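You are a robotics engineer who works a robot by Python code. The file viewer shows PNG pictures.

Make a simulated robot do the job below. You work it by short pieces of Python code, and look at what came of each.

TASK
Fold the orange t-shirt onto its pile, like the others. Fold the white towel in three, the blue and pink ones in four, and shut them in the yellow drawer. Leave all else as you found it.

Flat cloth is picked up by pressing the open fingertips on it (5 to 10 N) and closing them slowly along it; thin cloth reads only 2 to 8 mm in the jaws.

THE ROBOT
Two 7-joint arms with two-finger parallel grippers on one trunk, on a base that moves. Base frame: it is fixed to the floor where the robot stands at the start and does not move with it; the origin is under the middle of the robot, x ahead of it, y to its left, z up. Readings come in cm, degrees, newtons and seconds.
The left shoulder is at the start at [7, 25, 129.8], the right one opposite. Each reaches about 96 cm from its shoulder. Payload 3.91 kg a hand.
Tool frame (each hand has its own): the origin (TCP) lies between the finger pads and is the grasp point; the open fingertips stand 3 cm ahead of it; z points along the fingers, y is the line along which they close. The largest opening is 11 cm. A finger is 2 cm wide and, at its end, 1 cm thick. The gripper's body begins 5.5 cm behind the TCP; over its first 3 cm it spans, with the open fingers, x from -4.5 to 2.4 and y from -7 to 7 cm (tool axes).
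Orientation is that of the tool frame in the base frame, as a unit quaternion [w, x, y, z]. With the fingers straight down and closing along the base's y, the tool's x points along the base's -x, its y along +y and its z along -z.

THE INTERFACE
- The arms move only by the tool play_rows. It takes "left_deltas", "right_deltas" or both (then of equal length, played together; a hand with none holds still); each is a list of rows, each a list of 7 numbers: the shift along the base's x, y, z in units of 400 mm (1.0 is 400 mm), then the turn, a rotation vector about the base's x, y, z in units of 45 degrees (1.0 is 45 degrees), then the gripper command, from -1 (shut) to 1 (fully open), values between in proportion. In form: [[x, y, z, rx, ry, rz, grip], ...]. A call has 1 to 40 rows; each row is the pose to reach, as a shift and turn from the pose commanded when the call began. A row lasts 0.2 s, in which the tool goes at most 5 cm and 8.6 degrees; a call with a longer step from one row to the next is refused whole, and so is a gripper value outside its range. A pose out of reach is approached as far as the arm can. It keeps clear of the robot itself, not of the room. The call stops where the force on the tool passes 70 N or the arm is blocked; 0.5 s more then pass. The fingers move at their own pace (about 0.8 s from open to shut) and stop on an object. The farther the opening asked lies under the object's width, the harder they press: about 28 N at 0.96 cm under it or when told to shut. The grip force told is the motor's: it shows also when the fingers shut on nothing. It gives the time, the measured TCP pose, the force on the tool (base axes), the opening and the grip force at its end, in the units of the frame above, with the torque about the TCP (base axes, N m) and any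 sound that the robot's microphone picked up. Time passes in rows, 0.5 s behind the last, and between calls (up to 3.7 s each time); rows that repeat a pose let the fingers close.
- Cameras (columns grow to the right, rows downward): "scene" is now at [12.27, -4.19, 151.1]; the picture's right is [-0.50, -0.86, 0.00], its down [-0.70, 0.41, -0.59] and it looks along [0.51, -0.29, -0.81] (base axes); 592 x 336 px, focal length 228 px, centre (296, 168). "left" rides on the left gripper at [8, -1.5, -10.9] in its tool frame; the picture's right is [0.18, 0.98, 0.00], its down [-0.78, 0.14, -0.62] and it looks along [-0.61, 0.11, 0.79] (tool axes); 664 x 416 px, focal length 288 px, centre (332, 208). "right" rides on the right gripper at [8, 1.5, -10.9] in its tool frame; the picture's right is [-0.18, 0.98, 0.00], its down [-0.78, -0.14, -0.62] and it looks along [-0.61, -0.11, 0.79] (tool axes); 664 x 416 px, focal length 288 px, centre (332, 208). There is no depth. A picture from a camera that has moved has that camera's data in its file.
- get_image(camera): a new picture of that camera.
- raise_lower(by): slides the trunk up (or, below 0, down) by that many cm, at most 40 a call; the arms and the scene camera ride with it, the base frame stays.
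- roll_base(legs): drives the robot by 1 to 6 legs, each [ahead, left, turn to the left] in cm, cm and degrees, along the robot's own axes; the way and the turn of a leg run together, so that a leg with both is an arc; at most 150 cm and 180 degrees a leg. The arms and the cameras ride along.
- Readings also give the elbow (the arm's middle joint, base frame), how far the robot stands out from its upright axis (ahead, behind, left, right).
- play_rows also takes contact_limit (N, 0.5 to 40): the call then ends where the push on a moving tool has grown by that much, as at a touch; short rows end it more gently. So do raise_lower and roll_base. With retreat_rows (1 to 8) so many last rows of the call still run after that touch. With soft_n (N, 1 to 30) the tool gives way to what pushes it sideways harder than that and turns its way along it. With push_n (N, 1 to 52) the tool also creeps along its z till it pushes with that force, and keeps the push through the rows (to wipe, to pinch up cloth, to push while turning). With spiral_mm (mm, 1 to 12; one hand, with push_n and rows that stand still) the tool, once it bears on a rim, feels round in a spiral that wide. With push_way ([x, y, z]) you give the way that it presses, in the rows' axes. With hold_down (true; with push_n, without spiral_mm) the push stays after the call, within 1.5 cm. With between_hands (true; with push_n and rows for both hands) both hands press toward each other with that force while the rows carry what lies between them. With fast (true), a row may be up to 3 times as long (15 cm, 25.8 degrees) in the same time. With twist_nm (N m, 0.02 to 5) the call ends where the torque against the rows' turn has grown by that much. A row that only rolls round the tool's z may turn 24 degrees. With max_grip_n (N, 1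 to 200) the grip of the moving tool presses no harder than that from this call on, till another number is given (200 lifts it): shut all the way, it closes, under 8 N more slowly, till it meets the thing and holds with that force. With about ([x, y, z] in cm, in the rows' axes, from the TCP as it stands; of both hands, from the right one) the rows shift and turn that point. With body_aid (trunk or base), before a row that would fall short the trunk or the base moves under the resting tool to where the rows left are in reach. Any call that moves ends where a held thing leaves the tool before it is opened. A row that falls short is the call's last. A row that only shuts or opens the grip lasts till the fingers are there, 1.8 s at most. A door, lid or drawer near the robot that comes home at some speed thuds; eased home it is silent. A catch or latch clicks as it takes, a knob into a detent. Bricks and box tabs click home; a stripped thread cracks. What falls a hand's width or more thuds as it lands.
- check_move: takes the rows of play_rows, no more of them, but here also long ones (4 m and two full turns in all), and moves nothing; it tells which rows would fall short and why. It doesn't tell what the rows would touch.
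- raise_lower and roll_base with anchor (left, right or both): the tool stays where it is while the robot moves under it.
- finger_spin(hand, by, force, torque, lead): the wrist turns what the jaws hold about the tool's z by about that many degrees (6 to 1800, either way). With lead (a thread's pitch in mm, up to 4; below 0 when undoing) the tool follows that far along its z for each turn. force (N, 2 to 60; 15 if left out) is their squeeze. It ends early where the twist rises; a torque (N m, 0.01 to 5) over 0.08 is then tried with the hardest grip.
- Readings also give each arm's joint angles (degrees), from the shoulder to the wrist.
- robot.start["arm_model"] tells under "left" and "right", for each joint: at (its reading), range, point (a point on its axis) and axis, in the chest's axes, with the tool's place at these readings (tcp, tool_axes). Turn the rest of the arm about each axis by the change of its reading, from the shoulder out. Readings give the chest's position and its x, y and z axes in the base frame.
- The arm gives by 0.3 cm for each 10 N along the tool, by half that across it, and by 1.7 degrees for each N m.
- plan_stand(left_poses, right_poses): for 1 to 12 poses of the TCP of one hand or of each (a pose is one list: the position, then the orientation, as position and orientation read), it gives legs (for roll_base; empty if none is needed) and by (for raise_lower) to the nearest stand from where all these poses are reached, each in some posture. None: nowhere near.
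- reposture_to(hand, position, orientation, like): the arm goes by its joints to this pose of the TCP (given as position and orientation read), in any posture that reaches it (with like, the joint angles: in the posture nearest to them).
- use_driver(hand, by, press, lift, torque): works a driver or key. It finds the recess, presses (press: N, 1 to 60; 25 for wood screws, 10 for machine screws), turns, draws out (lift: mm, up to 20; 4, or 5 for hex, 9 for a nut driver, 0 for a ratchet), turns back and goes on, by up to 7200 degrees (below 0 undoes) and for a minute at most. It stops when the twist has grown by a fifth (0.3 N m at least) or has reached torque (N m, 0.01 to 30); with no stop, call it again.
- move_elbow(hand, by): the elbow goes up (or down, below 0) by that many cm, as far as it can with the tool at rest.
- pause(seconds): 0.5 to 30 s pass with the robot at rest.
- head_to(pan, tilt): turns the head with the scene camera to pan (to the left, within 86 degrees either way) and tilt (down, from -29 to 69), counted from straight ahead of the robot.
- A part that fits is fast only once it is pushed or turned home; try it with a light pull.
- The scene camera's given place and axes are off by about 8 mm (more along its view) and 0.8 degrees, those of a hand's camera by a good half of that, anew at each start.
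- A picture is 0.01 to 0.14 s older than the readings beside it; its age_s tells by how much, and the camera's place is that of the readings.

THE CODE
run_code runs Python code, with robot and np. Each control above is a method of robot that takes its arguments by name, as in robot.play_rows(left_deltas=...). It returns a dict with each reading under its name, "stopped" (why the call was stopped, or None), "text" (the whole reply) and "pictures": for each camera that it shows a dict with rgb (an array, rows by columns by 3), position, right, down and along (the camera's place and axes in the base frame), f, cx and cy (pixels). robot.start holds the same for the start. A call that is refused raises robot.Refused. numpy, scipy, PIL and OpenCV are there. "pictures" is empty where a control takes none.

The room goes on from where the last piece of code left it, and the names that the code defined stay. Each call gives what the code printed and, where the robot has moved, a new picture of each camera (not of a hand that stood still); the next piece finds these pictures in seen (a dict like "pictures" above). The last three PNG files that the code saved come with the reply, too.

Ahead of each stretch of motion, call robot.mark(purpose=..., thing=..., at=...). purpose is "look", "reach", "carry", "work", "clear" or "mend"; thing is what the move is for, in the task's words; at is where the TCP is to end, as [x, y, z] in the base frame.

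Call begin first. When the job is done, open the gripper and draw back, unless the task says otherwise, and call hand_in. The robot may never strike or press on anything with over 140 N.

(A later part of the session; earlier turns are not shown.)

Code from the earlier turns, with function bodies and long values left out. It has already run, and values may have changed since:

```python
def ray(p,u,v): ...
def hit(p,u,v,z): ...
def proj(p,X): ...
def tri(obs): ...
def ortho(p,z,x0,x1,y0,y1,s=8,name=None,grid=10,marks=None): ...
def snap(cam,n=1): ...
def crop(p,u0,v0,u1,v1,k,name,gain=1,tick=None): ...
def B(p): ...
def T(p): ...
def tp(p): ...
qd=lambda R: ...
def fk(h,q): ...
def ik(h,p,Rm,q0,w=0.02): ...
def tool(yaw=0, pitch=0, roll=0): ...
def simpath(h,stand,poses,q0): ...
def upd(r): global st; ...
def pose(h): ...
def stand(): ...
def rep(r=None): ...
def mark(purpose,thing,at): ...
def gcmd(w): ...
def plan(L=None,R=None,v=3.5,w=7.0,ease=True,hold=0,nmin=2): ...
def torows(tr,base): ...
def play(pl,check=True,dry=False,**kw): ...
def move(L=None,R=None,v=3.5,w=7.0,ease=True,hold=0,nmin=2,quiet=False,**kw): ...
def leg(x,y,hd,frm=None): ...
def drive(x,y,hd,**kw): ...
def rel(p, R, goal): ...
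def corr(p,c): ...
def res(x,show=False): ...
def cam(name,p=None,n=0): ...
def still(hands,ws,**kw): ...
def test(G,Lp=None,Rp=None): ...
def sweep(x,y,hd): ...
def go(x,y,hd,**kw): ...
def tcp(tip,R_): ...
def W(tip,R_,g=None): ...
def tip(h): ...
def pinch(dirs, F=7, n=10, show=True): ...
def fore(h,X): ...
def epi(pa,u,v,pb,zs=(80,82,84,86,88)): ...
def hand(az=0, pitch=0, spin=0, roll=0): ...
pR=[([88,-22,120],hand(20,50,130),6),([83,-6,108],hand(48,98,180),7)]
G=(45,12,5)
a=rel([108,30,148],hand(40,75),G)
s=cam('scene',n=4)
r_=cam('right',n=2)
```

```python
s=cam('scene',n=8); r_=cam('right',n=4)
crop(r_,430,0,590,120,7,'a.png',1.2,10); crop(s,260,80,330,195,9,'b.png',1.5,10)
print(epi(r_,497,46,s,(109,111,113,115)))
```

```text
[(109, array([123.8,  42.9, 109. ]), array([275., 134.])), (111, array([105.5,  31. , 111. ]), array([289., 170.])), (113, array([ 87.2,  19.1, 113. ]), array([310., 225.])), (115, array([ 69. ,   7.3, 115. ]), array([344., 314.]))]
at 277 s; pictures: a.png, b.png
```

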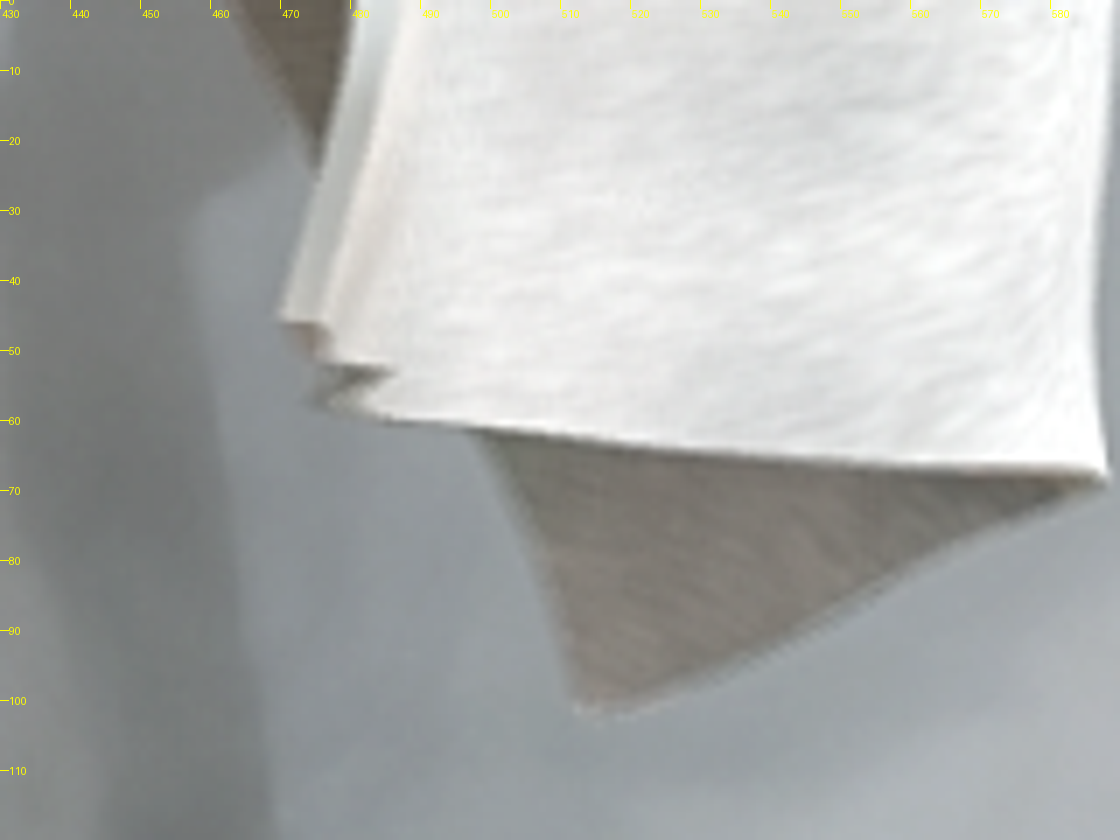

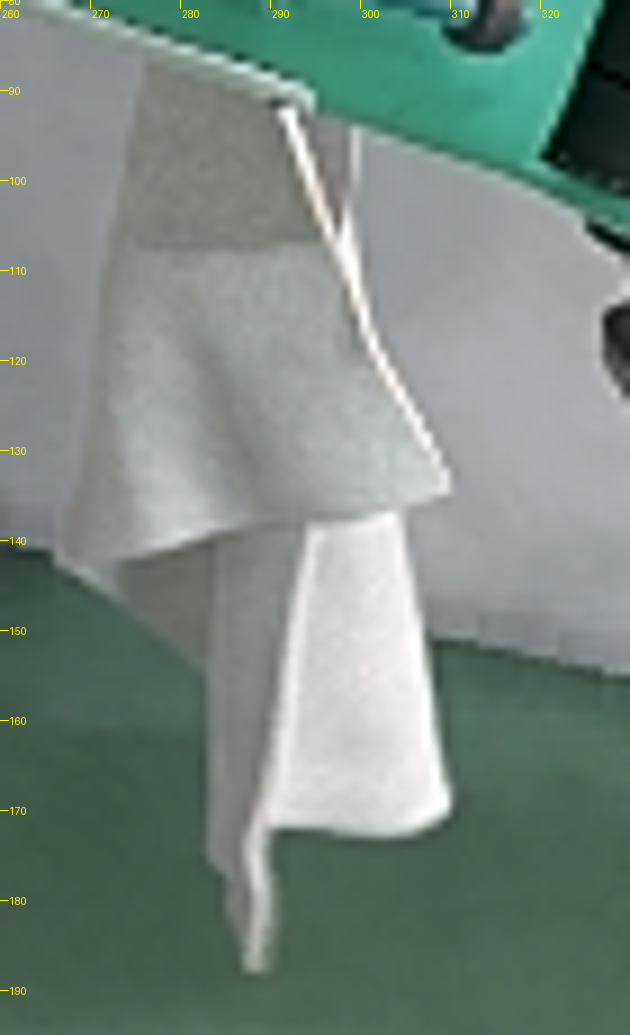

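```python
r_=cam('right',n=1); s=cam('scene',n=1); r2_=cam('right',n=1)
print(np.abs(r_['rgb'].astype(int)-r2_['rgb'])[0:120,430:600].mean(), np.abs(r_['rgb'].astype(int)-r2_['rgb'])[0:120,100:270].mean())
crop(r_,430,0,600,120,7,'a.png',1.2,10); crop(s,255,80,330,200,9,'b.png',1.5,10)
```

```text
5.34906862745098 3.546143790849673
at 281 s; pictures: a.png, b.png
```

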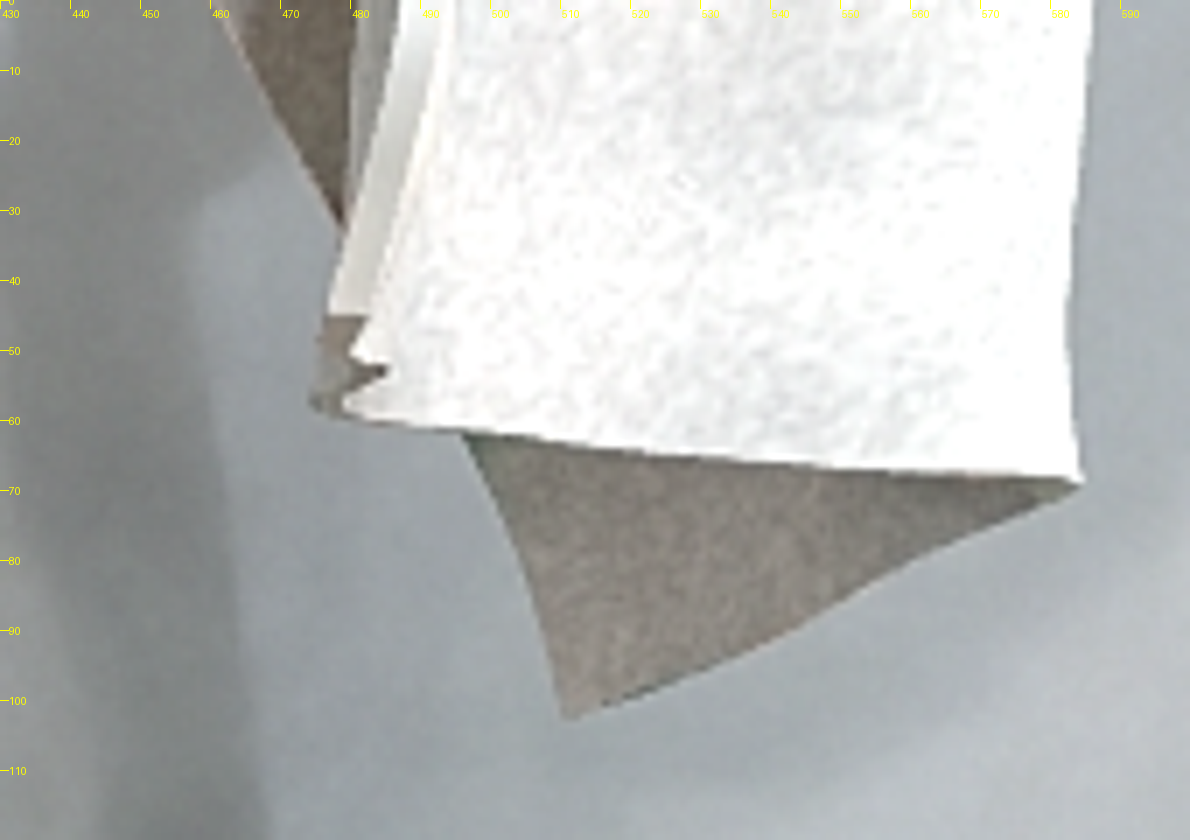

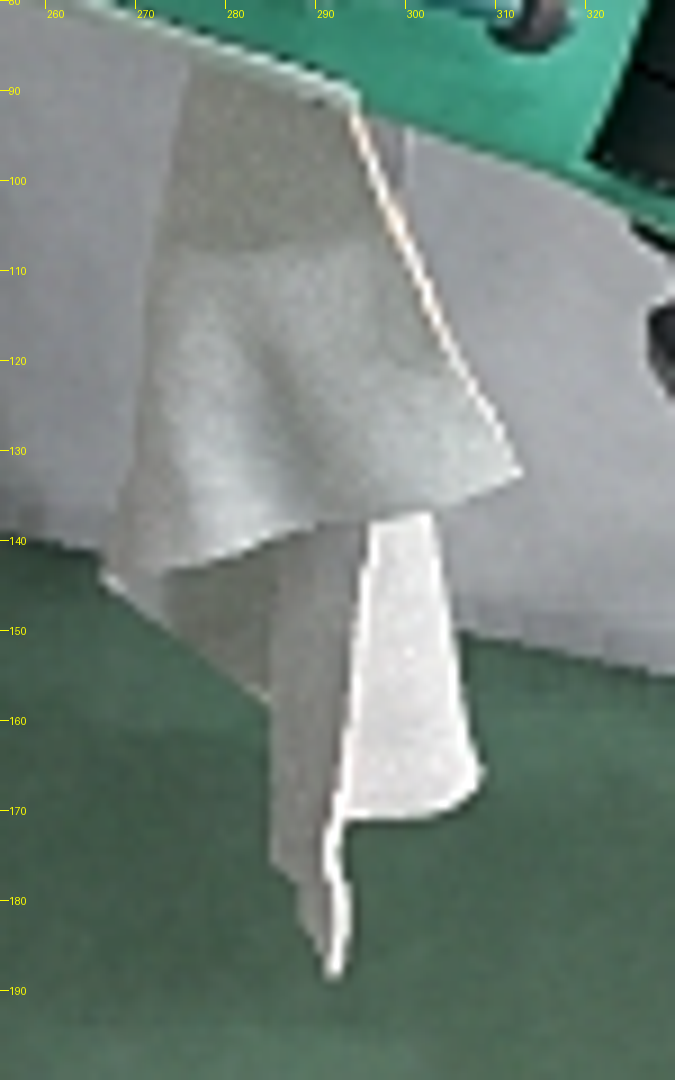

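```python
C,e=tri([(r_,479.5,45),(s,292,188.5)]); print(C,e)
print(tri([(r_,486,53),(s,292,172)]), tri([(r_,511,103),(s,308,166)]))
Rg=hand(27,118,180); zz=Rg.apply([0,0,1]); print(zz)
mark('reach','white towel',C+[0,0,0.5])
move(R=[W(C-zz*14+[0,0,1],hand(35,110,180),8),W(C-zz*5+[0,0,0.4],Rg,8)],v=3)
```

```text
[ 98.07514421  27.692688   111.98658519] [array([-0.9,  0.4]), array([ 0.2, -0.1])]
(array([104.6389681 ,  30.59074698, 110.82414714]), [array([ 9.4, -3.7]), array([-2.2,  1. ])]) (array([111.11521522,  28.77047046, 105.63016053]), [array([ 34.2, -12.5]), array([-7.8,  3.7])])
[0.78671207 0.40084982 0.46947156]
EXTRA ["right joints allow a turn about the tool's z of: [220.0, -120.0]"]
L [105.8  28.  148.7] z [ 0.74  0.62 -0.26] x [-0.2  -0.17 -0.97] F [-1.7 -0.8 -1.6] w 0.31 gf 27.9 elb [ 85.  51. 163.] q [ 112   18 -106  111   42 -116  116]
R [ 91.8  24.6 108.7] z [0.79 0.4  0.47] x [-0.42 -0.21  0.88] F [-0.4 -0.9  0.1] w 8.06 gf 0.1 elb [ 80. -15. 119.] q [  41   10 -111   80  -83  -89  -57]
stand [ 45.   11.8   5.2 149.3] t 283.2 out [65.0, 29.0, 43.0, 38.0]
at 283 s; pictures: scene, right
```

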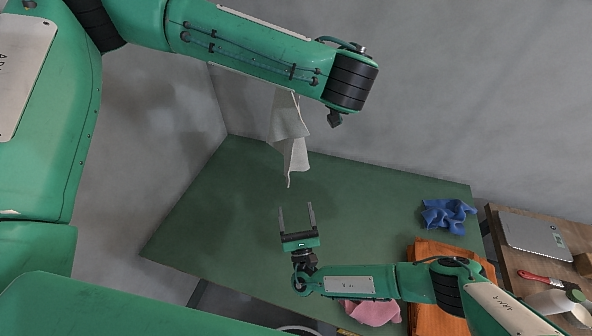

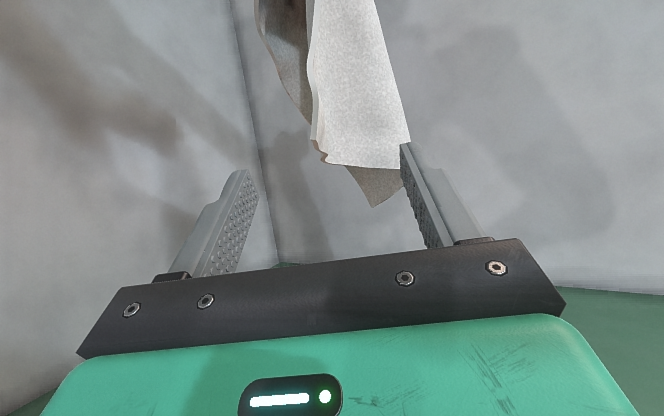

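```python
r2_=cam('right'); s2_=cam('scene')
C2,e=tri([(r2_,313,138),(s2_,288.5,187.5)]); print(C2,e)
C=(C+C2)/2
mark('reach','white towel',C+0.3*zz)
move(R=[W(C+zz*3.3,Rg,7)],v=2,quiet=True)
A_=cam('right',n=1); crop(A_,200,40,480,270,3,'a.png',1.1,10)
mark('work','white towel',C+0.3*zz)
r=still(['right'],[2,0,0]); rep(r)
```

```text
[ 97.99149635  28.83554429 112.26489277] [array([-1.1,  0.4]), array([ 0.3, -0.1])]
EXTRA ['left_mean force: [-1.68, -0.57, -1.38]', 'right_mean force: [-0.44, -1.11, 0.21]', "right joints allow a turn about the tool's z of: [220.0, -120.0]"]
L [105.8  28.1 148.7] z [ 0.74  0.62 -0.26] x [-0.2  -0.17 -0.97] F [-1.5 -0.7 -1.2] w 0.31 gf 28.1 elb [ 85.  52. 163.] q [ 112   19 -106  112   42 -116  116]
R [ 98.2  28.4 112.2] z [0.79 0.4  0.47] x [-0.41 -0.22  0.88] F [-0.1 -1.   0.1] w 0.31 gf 28.1 elb [ 83. -12. 121.] q [  46    6 -107   76  -78  -83  -55]
stand [ 45.   11.8   5.2 149.2] t 286.4 out [65.0, 29.0, 43.0, 35.0]
at 286 s; pictures: scene, right, a.png
```

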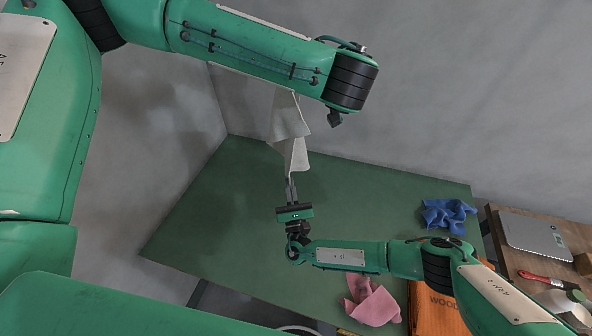

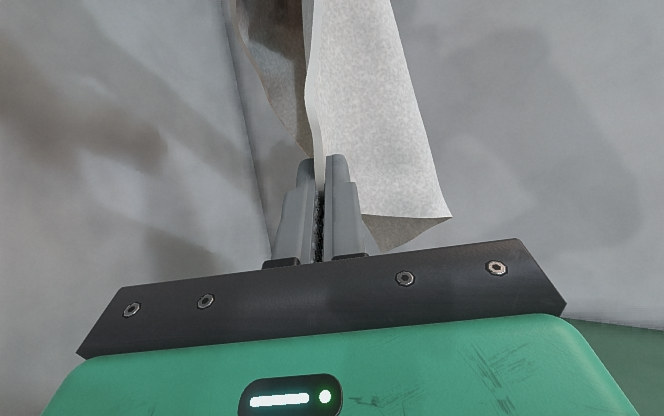

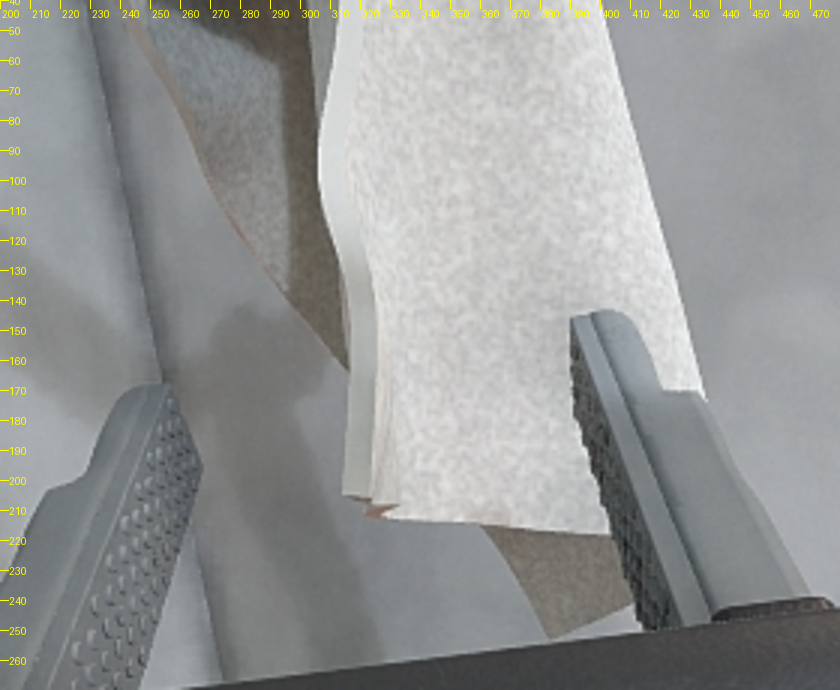

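```python
mark('work','white towel',[99,24,149])
Rp=[W([96,27,122],hand(27,90,180)),W([96,25,135],hand(27,42,180)),W([99,24,146],hand(27,0,180))]
Lp=[W([120,36,146],hand(25,60)),W([125,41,135],hand(10,35)),W([119,42,122],hand(0,12))]
move(L=Lp,R=Rp,v=3,w=7)
```

```text
EXTRA ["left joints allow a turn about the tool's z of: [200.0, -130.0]", "right joints allow a turn about the tool's z of: [300.0, -50.0]"]
L [118.2  41.8 125.1] z [ 0.2  -0.01 -0.98] x [-0.98  0.   -0.2 ] F [-5.4 -5.3  6.2] w 0.31 gf 27.9 elb [ 82.  60. 151.] q [  93   33 -103   73   89  -70   36]
R [ 99.1  24.2 148.9] z [ 0.  0. -1.] x [0.89 0.45 0.  ] F [ 4.3  4.5 -6.4] w 0.31 gf 28.2 elb [ 94. -11. 156.] q [  98    5  -72   84   96 -109 -121]
stand [ 45.   11.8   5.2 149.2] t 290.9 out [79.0, 29.0, 53.0, 34.0]
at 291 s; pictures: scene, right, left
```

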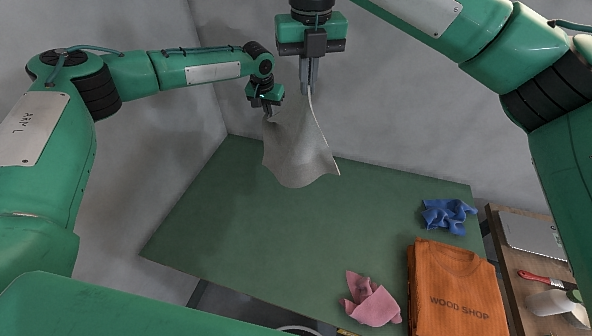

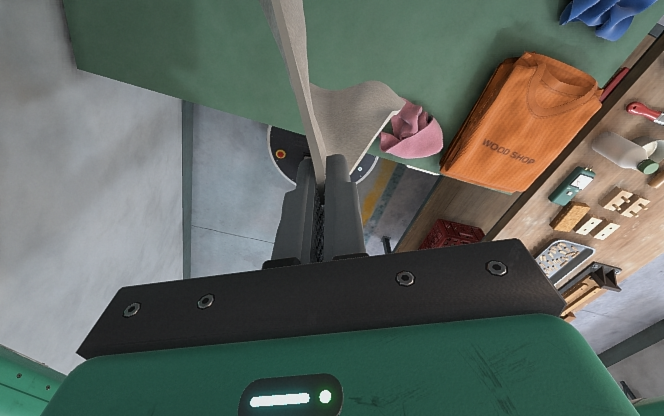

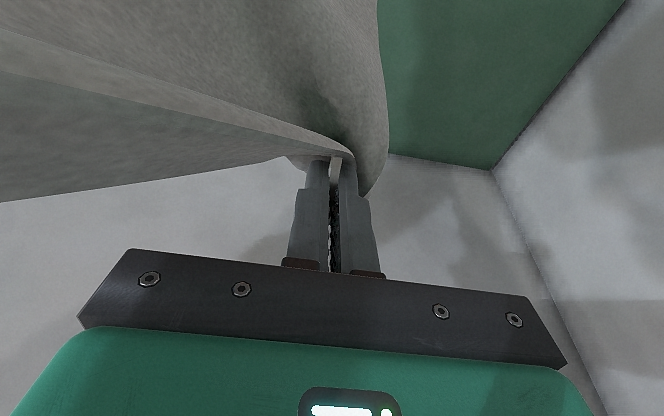

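```python
mark('clear','white towel',[112,48,130])
move(L=[W([116,39,123],hand(0,5),2),W([115,39,127],hand(0,0),7),W([112,48,130],hand(0,20),7)],v=2.5,quiet=True)
mark('reach','white towel',[88,50,114])
move(L=[W([100,53,122],hand(-20,55,-90),8),W([90,47,114],hand(-55,100,-180),8)],R=[W([99,22,146],hand(60,15,90),0),W([100,22,146],hand(90,32,0),0)],v=3,w=7.8)
```

```text
EXTRA ["left joints allow a turn about the tool's z of: [200.0, -160.0]", "right joints allow a turn about the tool's z of: [210.0, -160.0]"]
L [ 88.3  49.5 113.4] z [ 0.56 -0.81  0.17] x [-0.1   0.15  0.98] F [-0.4  0.5  0. ] w 7.89 gf 0.0 elb [ 56.  76. 139.] q [  46   72 -101   95 -142  -63   17]
R [100.   20.4 148.6] z [ 0.01  0.53 -0.85] x [ 0.   -0.85 -0.53] F [ 0.5  0.1 -0.5] w 0.31 gf 27.7 elb [ 92. -24. 154.] q [ 96  25 -74 100 103 -75  -9]
stand [ 45.   11.8   5.2 149.1] t 300.2 out [61.0, 29.0, 70.0, 48.0]
at 300 s; pictures: scene, right, left
```

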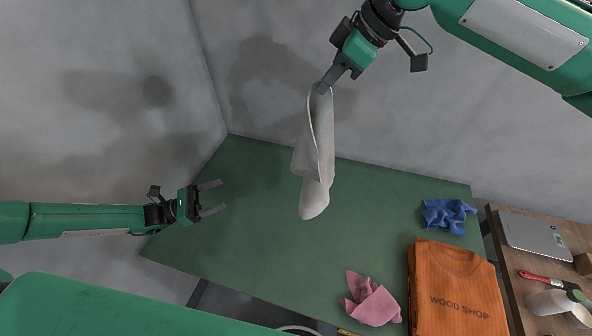

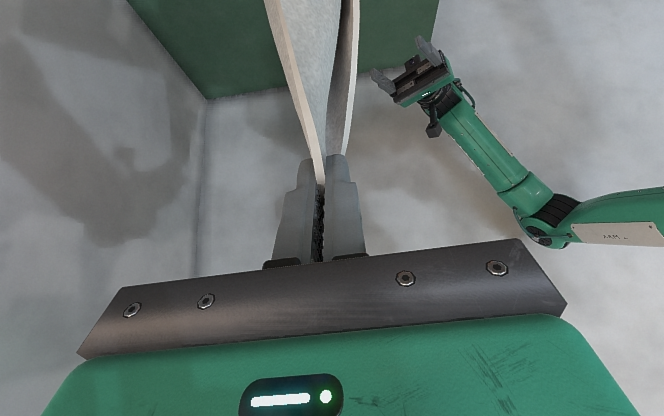

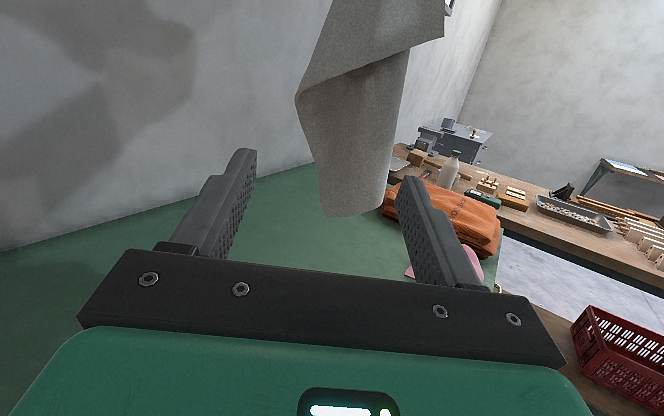

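```python
l_=cam('left',n=1); s=cam('scene',n=1); r_=cam('right',n=1)
crop(l_,280,0,470,230,5,'a.png',1.5,10); crop(s,275,70,350,230,7,'b.png',1.5,10)
print(epi(l_,444,36,s,(118,119,120,121)))
```

```text
[(118, array([ 78.6,  75.9, 118. ]), array([106., 190.])), (119, array([ 81. ,  66.9, 119. ]), array([137., 189.])), (120, array([ 83.5,  57.8, 120. ]), array([170., 187.])), (121, array([ 86. ,  48.8, 121. ]), array([203., 186.]))]
at 303 s; pictures: a.png, b.png
```

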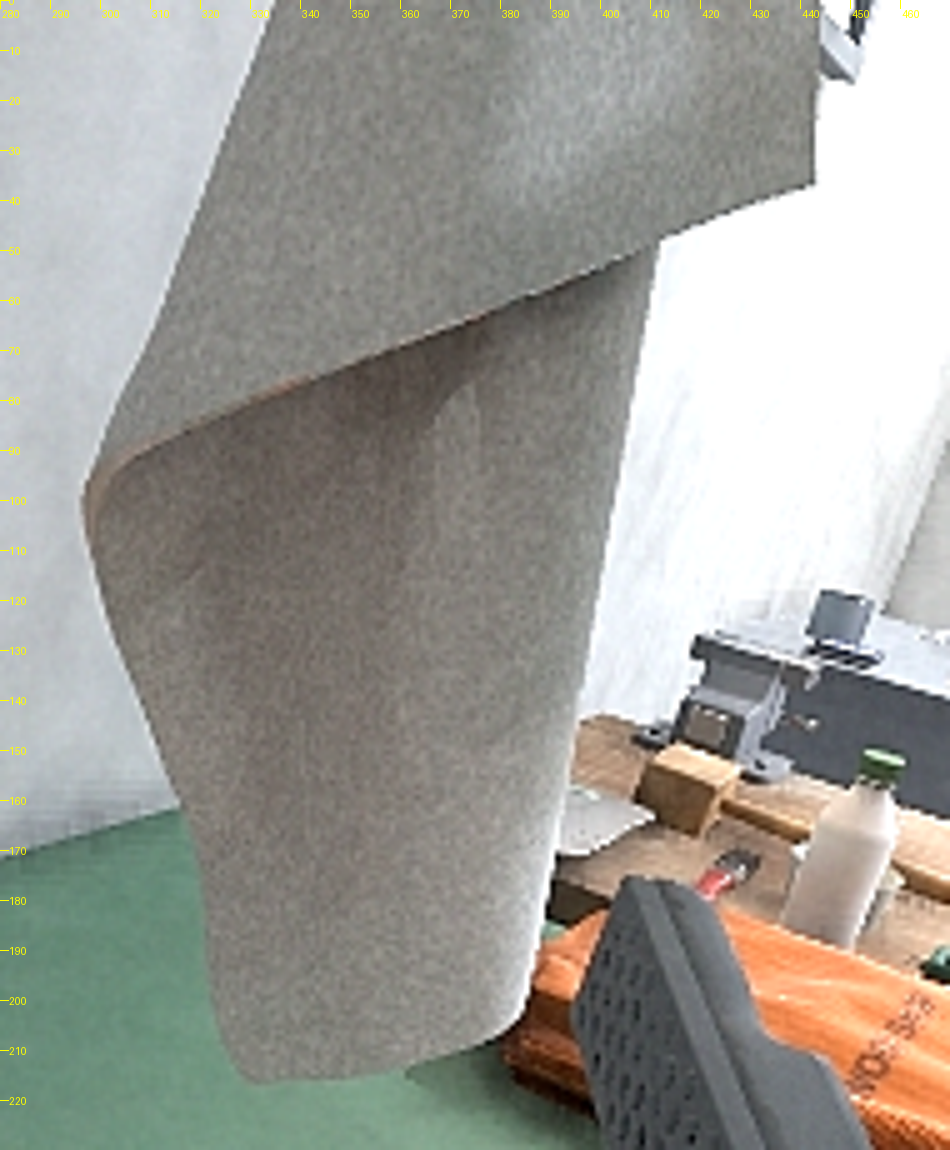

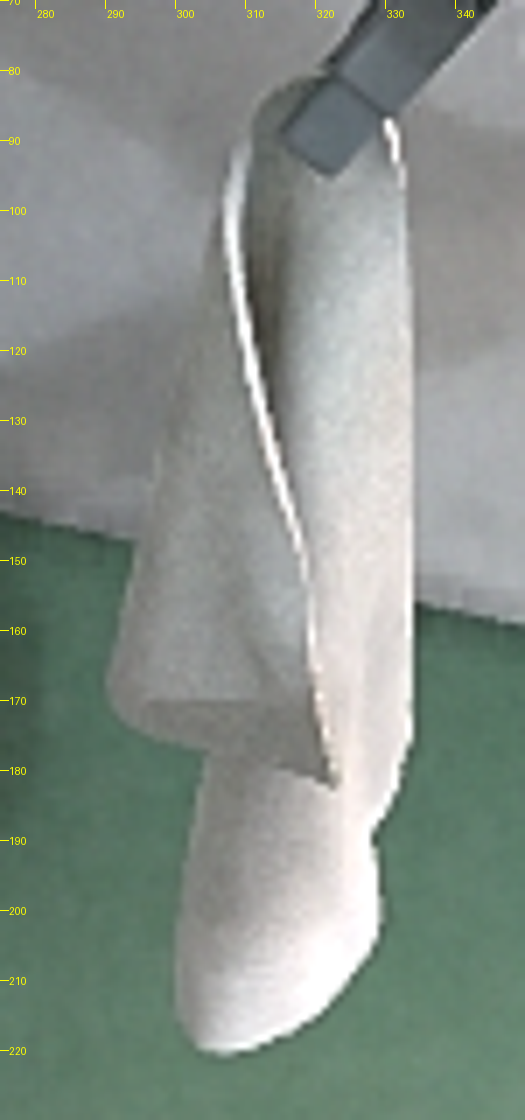

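```python
C3,e=tri([(l_,443,36.5),(s,322.7,182)]); D,e2=tri([(l_,305,92),(s,292,173)]); print(C3,e,D,e2, np.degrees(np.arctan2(*(D-C3)[1::-1])))
print(tip('right'), np.linalg.norm(tip('right')-C3))
```

```text
[ 94.29171797  18.4364115  124.15574084] [array([1.2, 1.6]), array([-0.1, -1. ])] [103.7444643   30.01134807 114.57942914] [array([ 9.7, 11.1]), array([-1.1, -5.1])] 50.76298488899628
[ 99.98605113  22.00263247 146.0142042 ] 22.867789189278604
at 303 s; pictures: none, as the robot has not moved
```

```python
mark('reach','white towel',[84,27.5,122])
Rl=hand(-14,100,180); zz=Rl.apply([0,0,1]); Cp=np.array([94,25.1,124.2])
move(L=[W(Cp-zz*9+[0,0,0.3],Rl,8)],R=[W([100,22,146],hand(30,32,0),0)],v=2,w=4)
r=upd(robot.pause(seconds=1.5))
```

```text
EXTRA ["left joints allow a turn about the tool's z of: [90.0, -250.0]", "right joints allow a turn about the tool's z of: [120.0, -240.0]"]
L [ 82.6  28.  122.5] z [ 0.96 -0.24  0.17] x [-0.17  0.04  0.99] F [-1.9 -0.4 -0.1] w 7.89 gf 0.1 elb [ 59.  68. 126.] q [ 26  52 -92 135 -78 -71 -79]
R [ 98.6  21.2 148.5] z [ 0.46  0.26 -0.85] x [-0.73 -0.43 -0.53] F [ 0.4 -0.  -0.6] w 0.31 gf 27.6 elb [ 91. -21. 161.] q [108  20 -85 109  80 -82  67]
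stand [ 45.   11.8   5.2 149.2] t 307.1 out [57.0, 29.0, 62.0, 43.0]
at 309 s; pictures: scene, right, left
```

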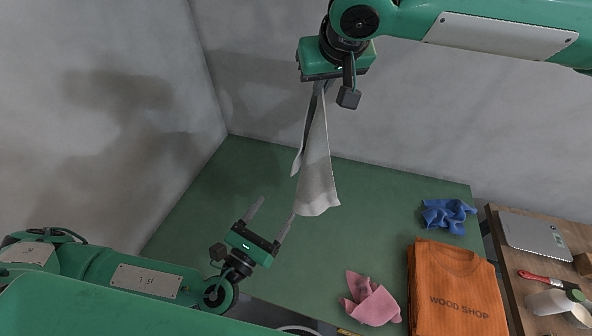

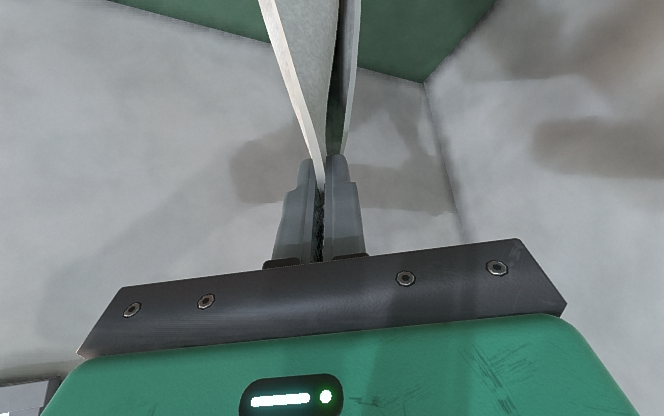

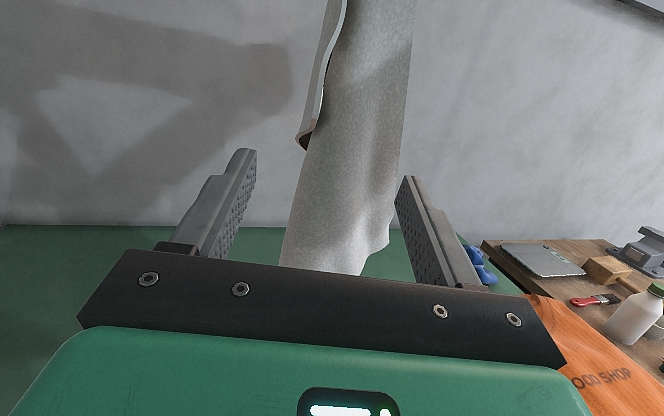

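```python
l_=cam('left',n=1); s=cam('scene',n=1)
crop(l_,260,0,430,200,6,'a.png',1.5,10); crop(s,275,70,355,230,7,'b.png',1.5,10)
print(proj(l_,Cp),proj(s,Cp))
```

```text
[331.48622    123.31951161] [296.82726278 176.02115802]
at 309 s; pictures: a.png, b.png
```

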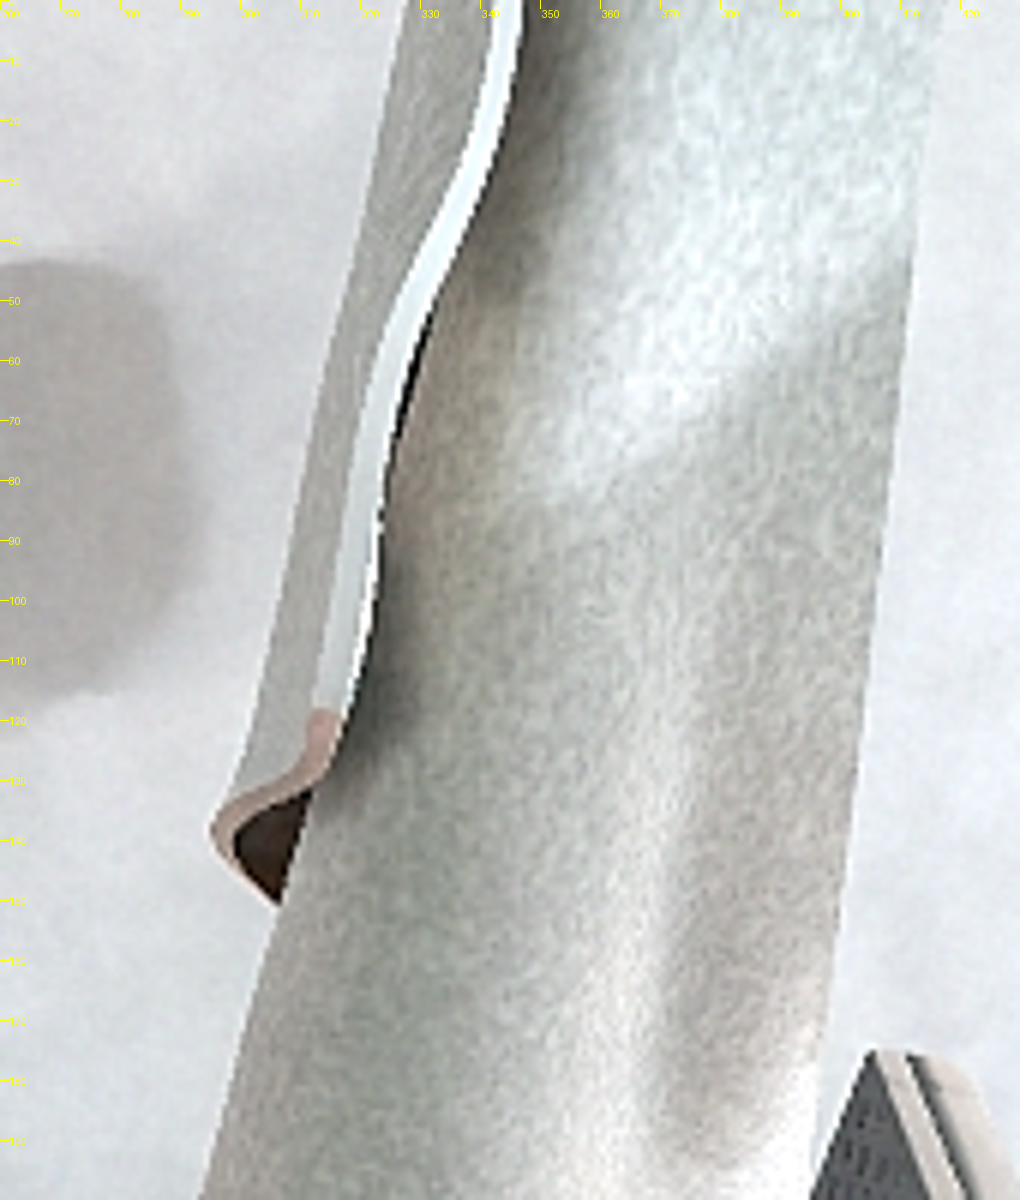

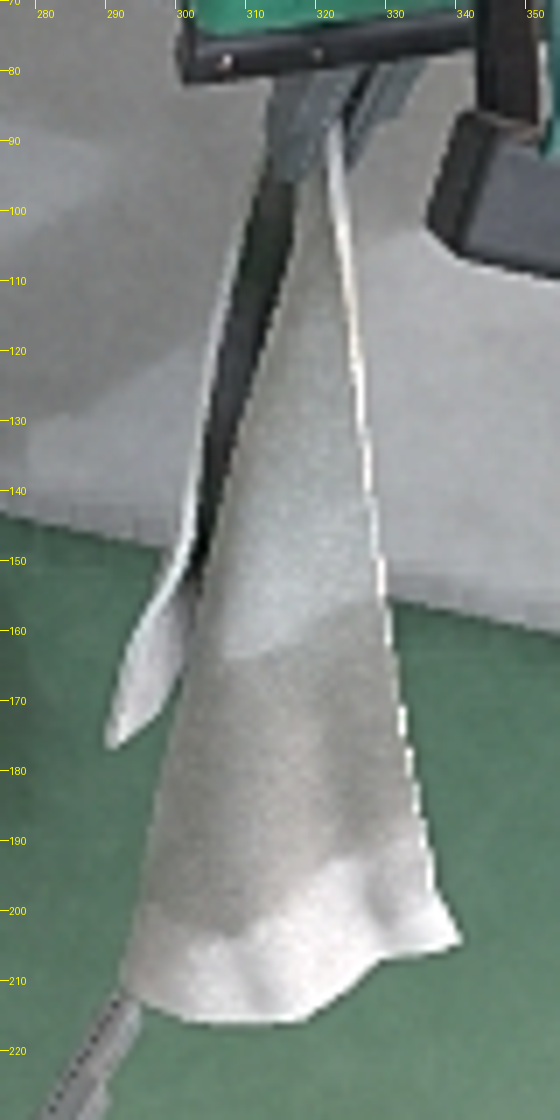

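```python
C3,e=tri([(l_,314,118.5),(s,290.5,176.3)]); print(C3,e, tri([(l_,310,129),(s,299,166)]))
Rl=hand(-10,102,180); zz=Rl.apply([0,0,1]); xx=Rl.apply([1,0,0])
mark('reach','white towel',C3)
move(L=[W(C3-zz*3+xx*0.4,Rl,5),W(C3+zz*3.1+xx*0.4,Rl,4.5)],v=2,quiet=True)
A_=cam('left',n=1); crop(A_,200,40,480,270,3,'a.png',1.3,10)
```

```text
[ 93.27642824  26.64689117 124.50808826] [array([1. , 0.7]), array([-0.3, -0.2])] (array([ 98.71135204,  25.76009214, 122.52181509]), [array([-1.3, -0.9]), array([0.4, 0.4])])
at 311 s; pictures: scene, left, a.png
```

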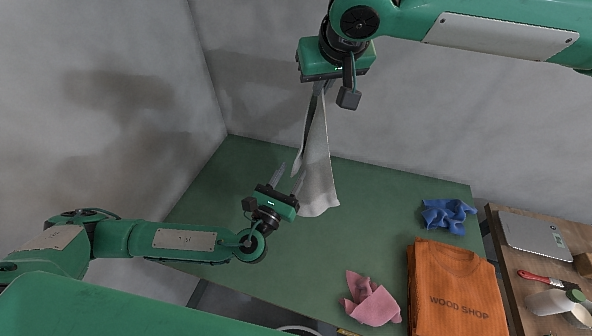

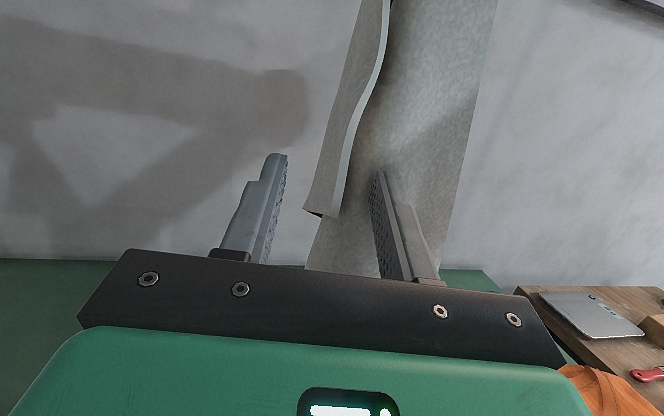

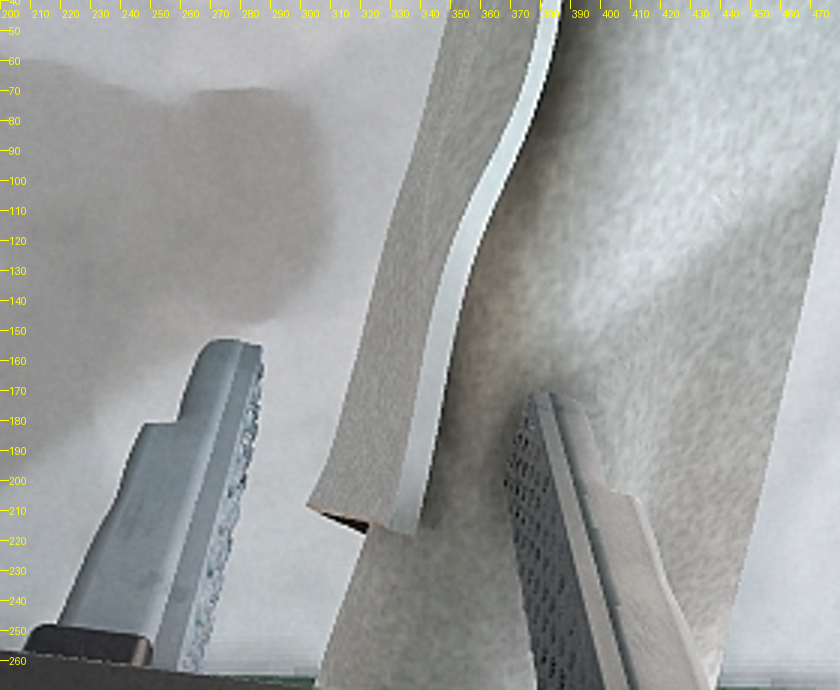

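```python
mark('work','white towel',[96,42.5,135])
r=still(['left'],[1.5,0,0])
HL=lambda p=0,a=35: tool(90,p,-a)     # left hold, camera inside
HR=lambda p=0,a=35: tool(90,p,a)      # right hold, camera outside
print(np.degrees((HL()*hand(-90,35,180).inv()).magnitude()),np.degrees((HR()*hand(90,35,0).inv()).magnitude()))
move(L=[W([95,33,127],hand(-45,70,180)),W([96,41,133],HL(10))],R=[W([98,20,141],hand(60,33,0)),W([96,19.7,133],HR(10))],v=2,w=6)
```

```text
2.011559403227207e-14 7.951386703658792e-16
EXTRA ["left joints allow a turn about the tool's z of: [110.0, -250.0]", "right joints allow a turn about the tool's z of: [180.0, -170.0]"]
L [ 95.5  42.8 135.4] z [ 0.14 -0.58 -0.8 ] x [-0.11 -0.82  0.57] F [-0.9  0.   0.3] w 0.31 gf 28.5 elb [ 62.  75. 157.] q [ 118   66 -122  114  -55   54  -66]
R [ 95.6  18.  135.4] z [ 0.14  0.57 -0.81] x [ 0.09 -0.82 -0.57] F [ 0.1 -0.4  0.1] w 0.31 gf 28.0 elb [ 90. -30. 149.] q [ 90  34 -87 118  82 -58  -1]
stand [ 45.   11.8   5.2 149.2] t 316.6 out [58.0, 29.0, 69.0, 52.0]
at 317 s; pictures: scene, right, left
```

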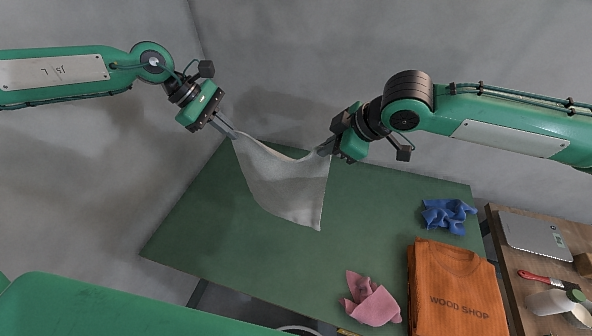

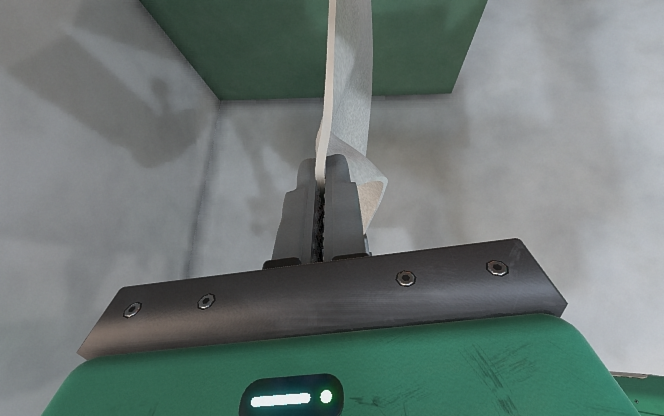

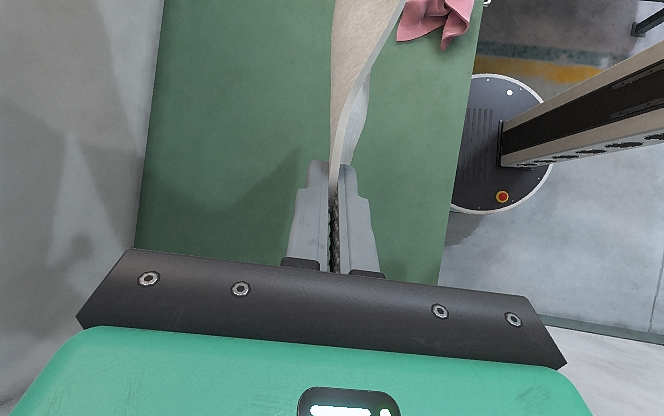

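```python
mark('work','white towel',[95.5,44,135.4])
move(L=[W([96,42.2,133],HL(10))],R=[W([96,18.6,133],HR(10))],v=1)
s=cam('scene',n=1); crop(s,215,115,350,245,8,'a.png',1.5,10)
def hitx(p,u,v,x):
    d=ray(p,u,v); o=np.array(p['position']); return o+d*(x-o[0])/d[0]
```

```text
EXTRA ["left joints allow a turn about the tool's z of: [110.0, -250.0]", "right joints allow a turn about the tool's z of: [180.0, -170.0]"]
L [ 95.6  43.8 135.4] z [ 0.14 -0.57 -0.81] x [-0.1  -0.82  0.56] F [-0.7 -2.7  0.3] w 0.31 gf 27.4 elb [ 62.  75. 156.] q [ 118   67 -122  113  -55   55  -67]
R [ 95.5  16.9 135.4] z [ 0.14  0.58 -0.8 ] x [ 0.1  -0.82 -0.57] F [0.3 1.9 0.1] w 0.31 gf 27.8 elb [ 90. -31. 149.] q [ 90  36 -87 120  82 -57  -2]
stand [ 45.   11.8   5.2 149.3] t 318.0 out [58.0, 29.0, 70.0, 54.0]
at 318 s; pictures: scene, right, left, a.png
```

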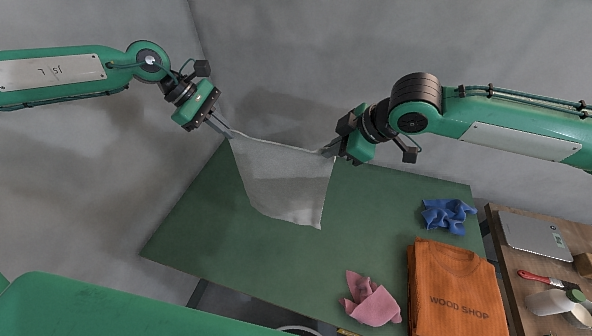

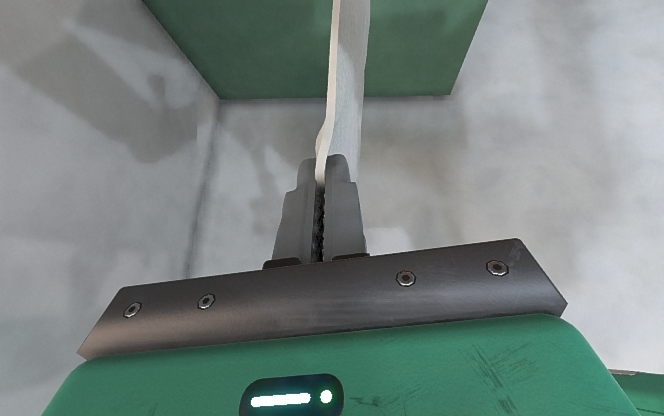

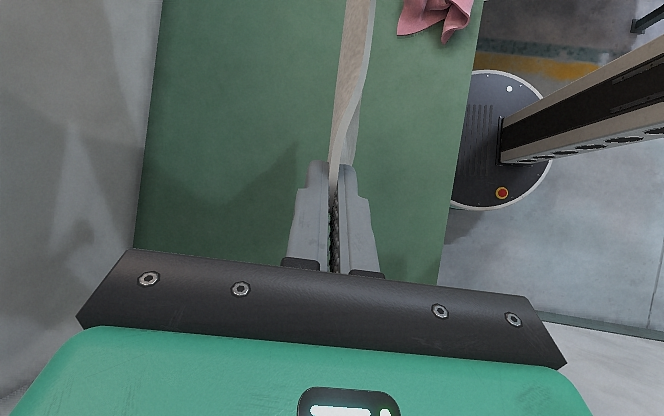

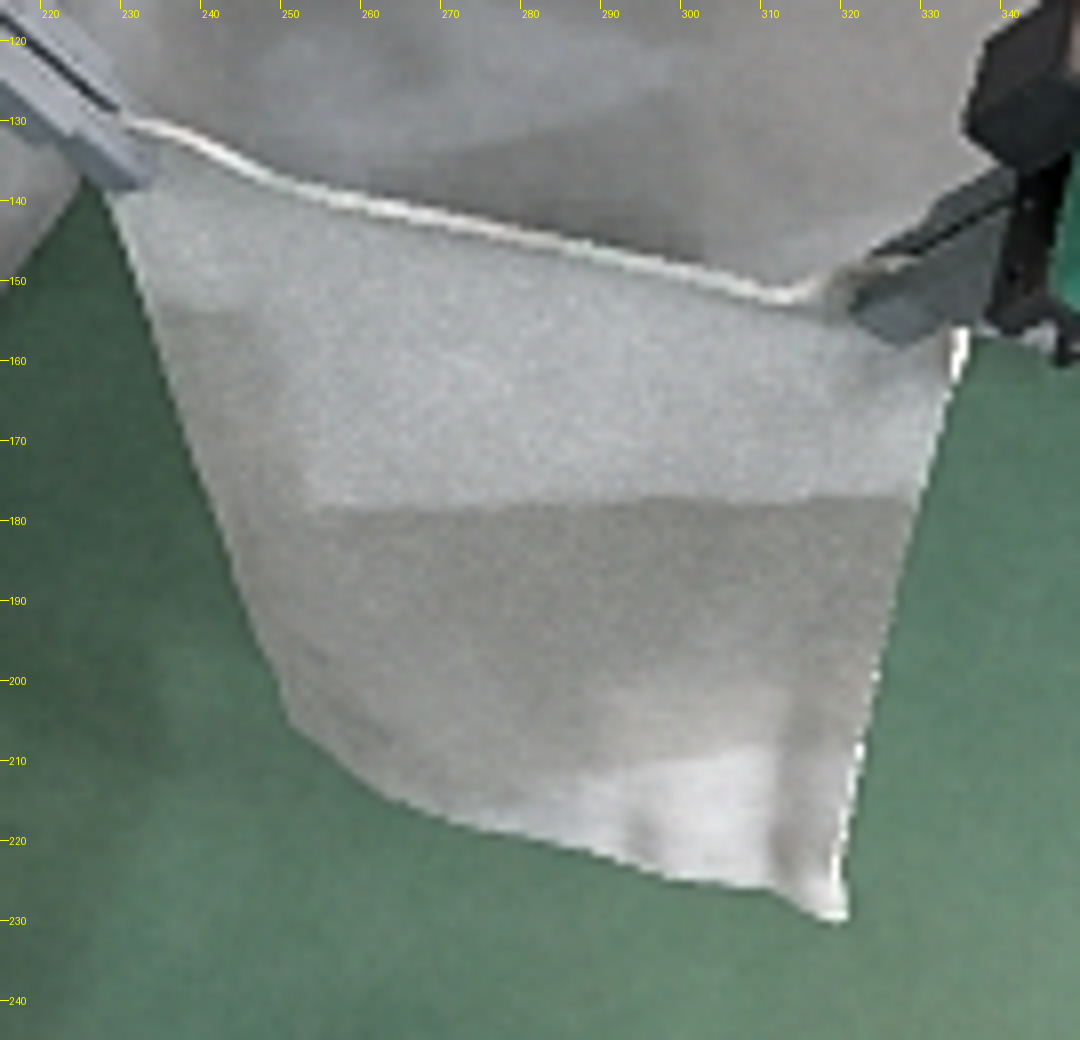

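```python
print([hitx(s,320,230,x).round(1) for x in (94,95,96)])
mark('work','white towel',[78,43.7,106])
upd(robot.raise_lower(by=-10))
YL,YR=42.0,18.8
def both(path,**kw):
    return move(L=[W([e[0],YL,e[1]],HL(e[2]),*e[3:]) for e in path],R=[W([e[0],YR,e[1]],HR(e[2]),*e[3:]) for e in path],**kw)
both([(95,121,8),(88,115,6),(77,103,3)],v=1.8)
s=cam('scene',n=2); ortho(s,80.2,65,115,5,60,16,'a.png',grid=5)
```

```text
[array([94. , 16.8, 97.4]), array([95. , 16.9, 95.3]), array([96. , 17. , 93.2])]
EXTRA ["left joints allow a turn about the tool's z of: [100.0, -230.0]", "right joints allow a turn about the tool's z of: [220.0, -270.0]"]
L [ 76.9  43.7 105.4] z [ 0.04 -0.57 -0.82] x [-0.02 -0.82  0.57] F [-0.2 -0.7  0.1] w 0.31 gf 27.6 elb [ 52.  77. 138.] q [  88   84 -123  130  -82   40  -64]
R [ 77.   17.1 105.3] z [ 0.05  0.57 -0.82] x [ 0.03 -0.82 -0.57] F [0.5 0.3 0.2] w 0.31 gf 27.7 elb [ 87. -29. 124.] q [  64   32 -102  134   39  -57   25]
stand [ 45.   11.8   5.2 139.2] t 324.6 out [47.0, 29.0, 72.0, 52.0]
at 325 s; pictures: scene, right, left, a.png
```

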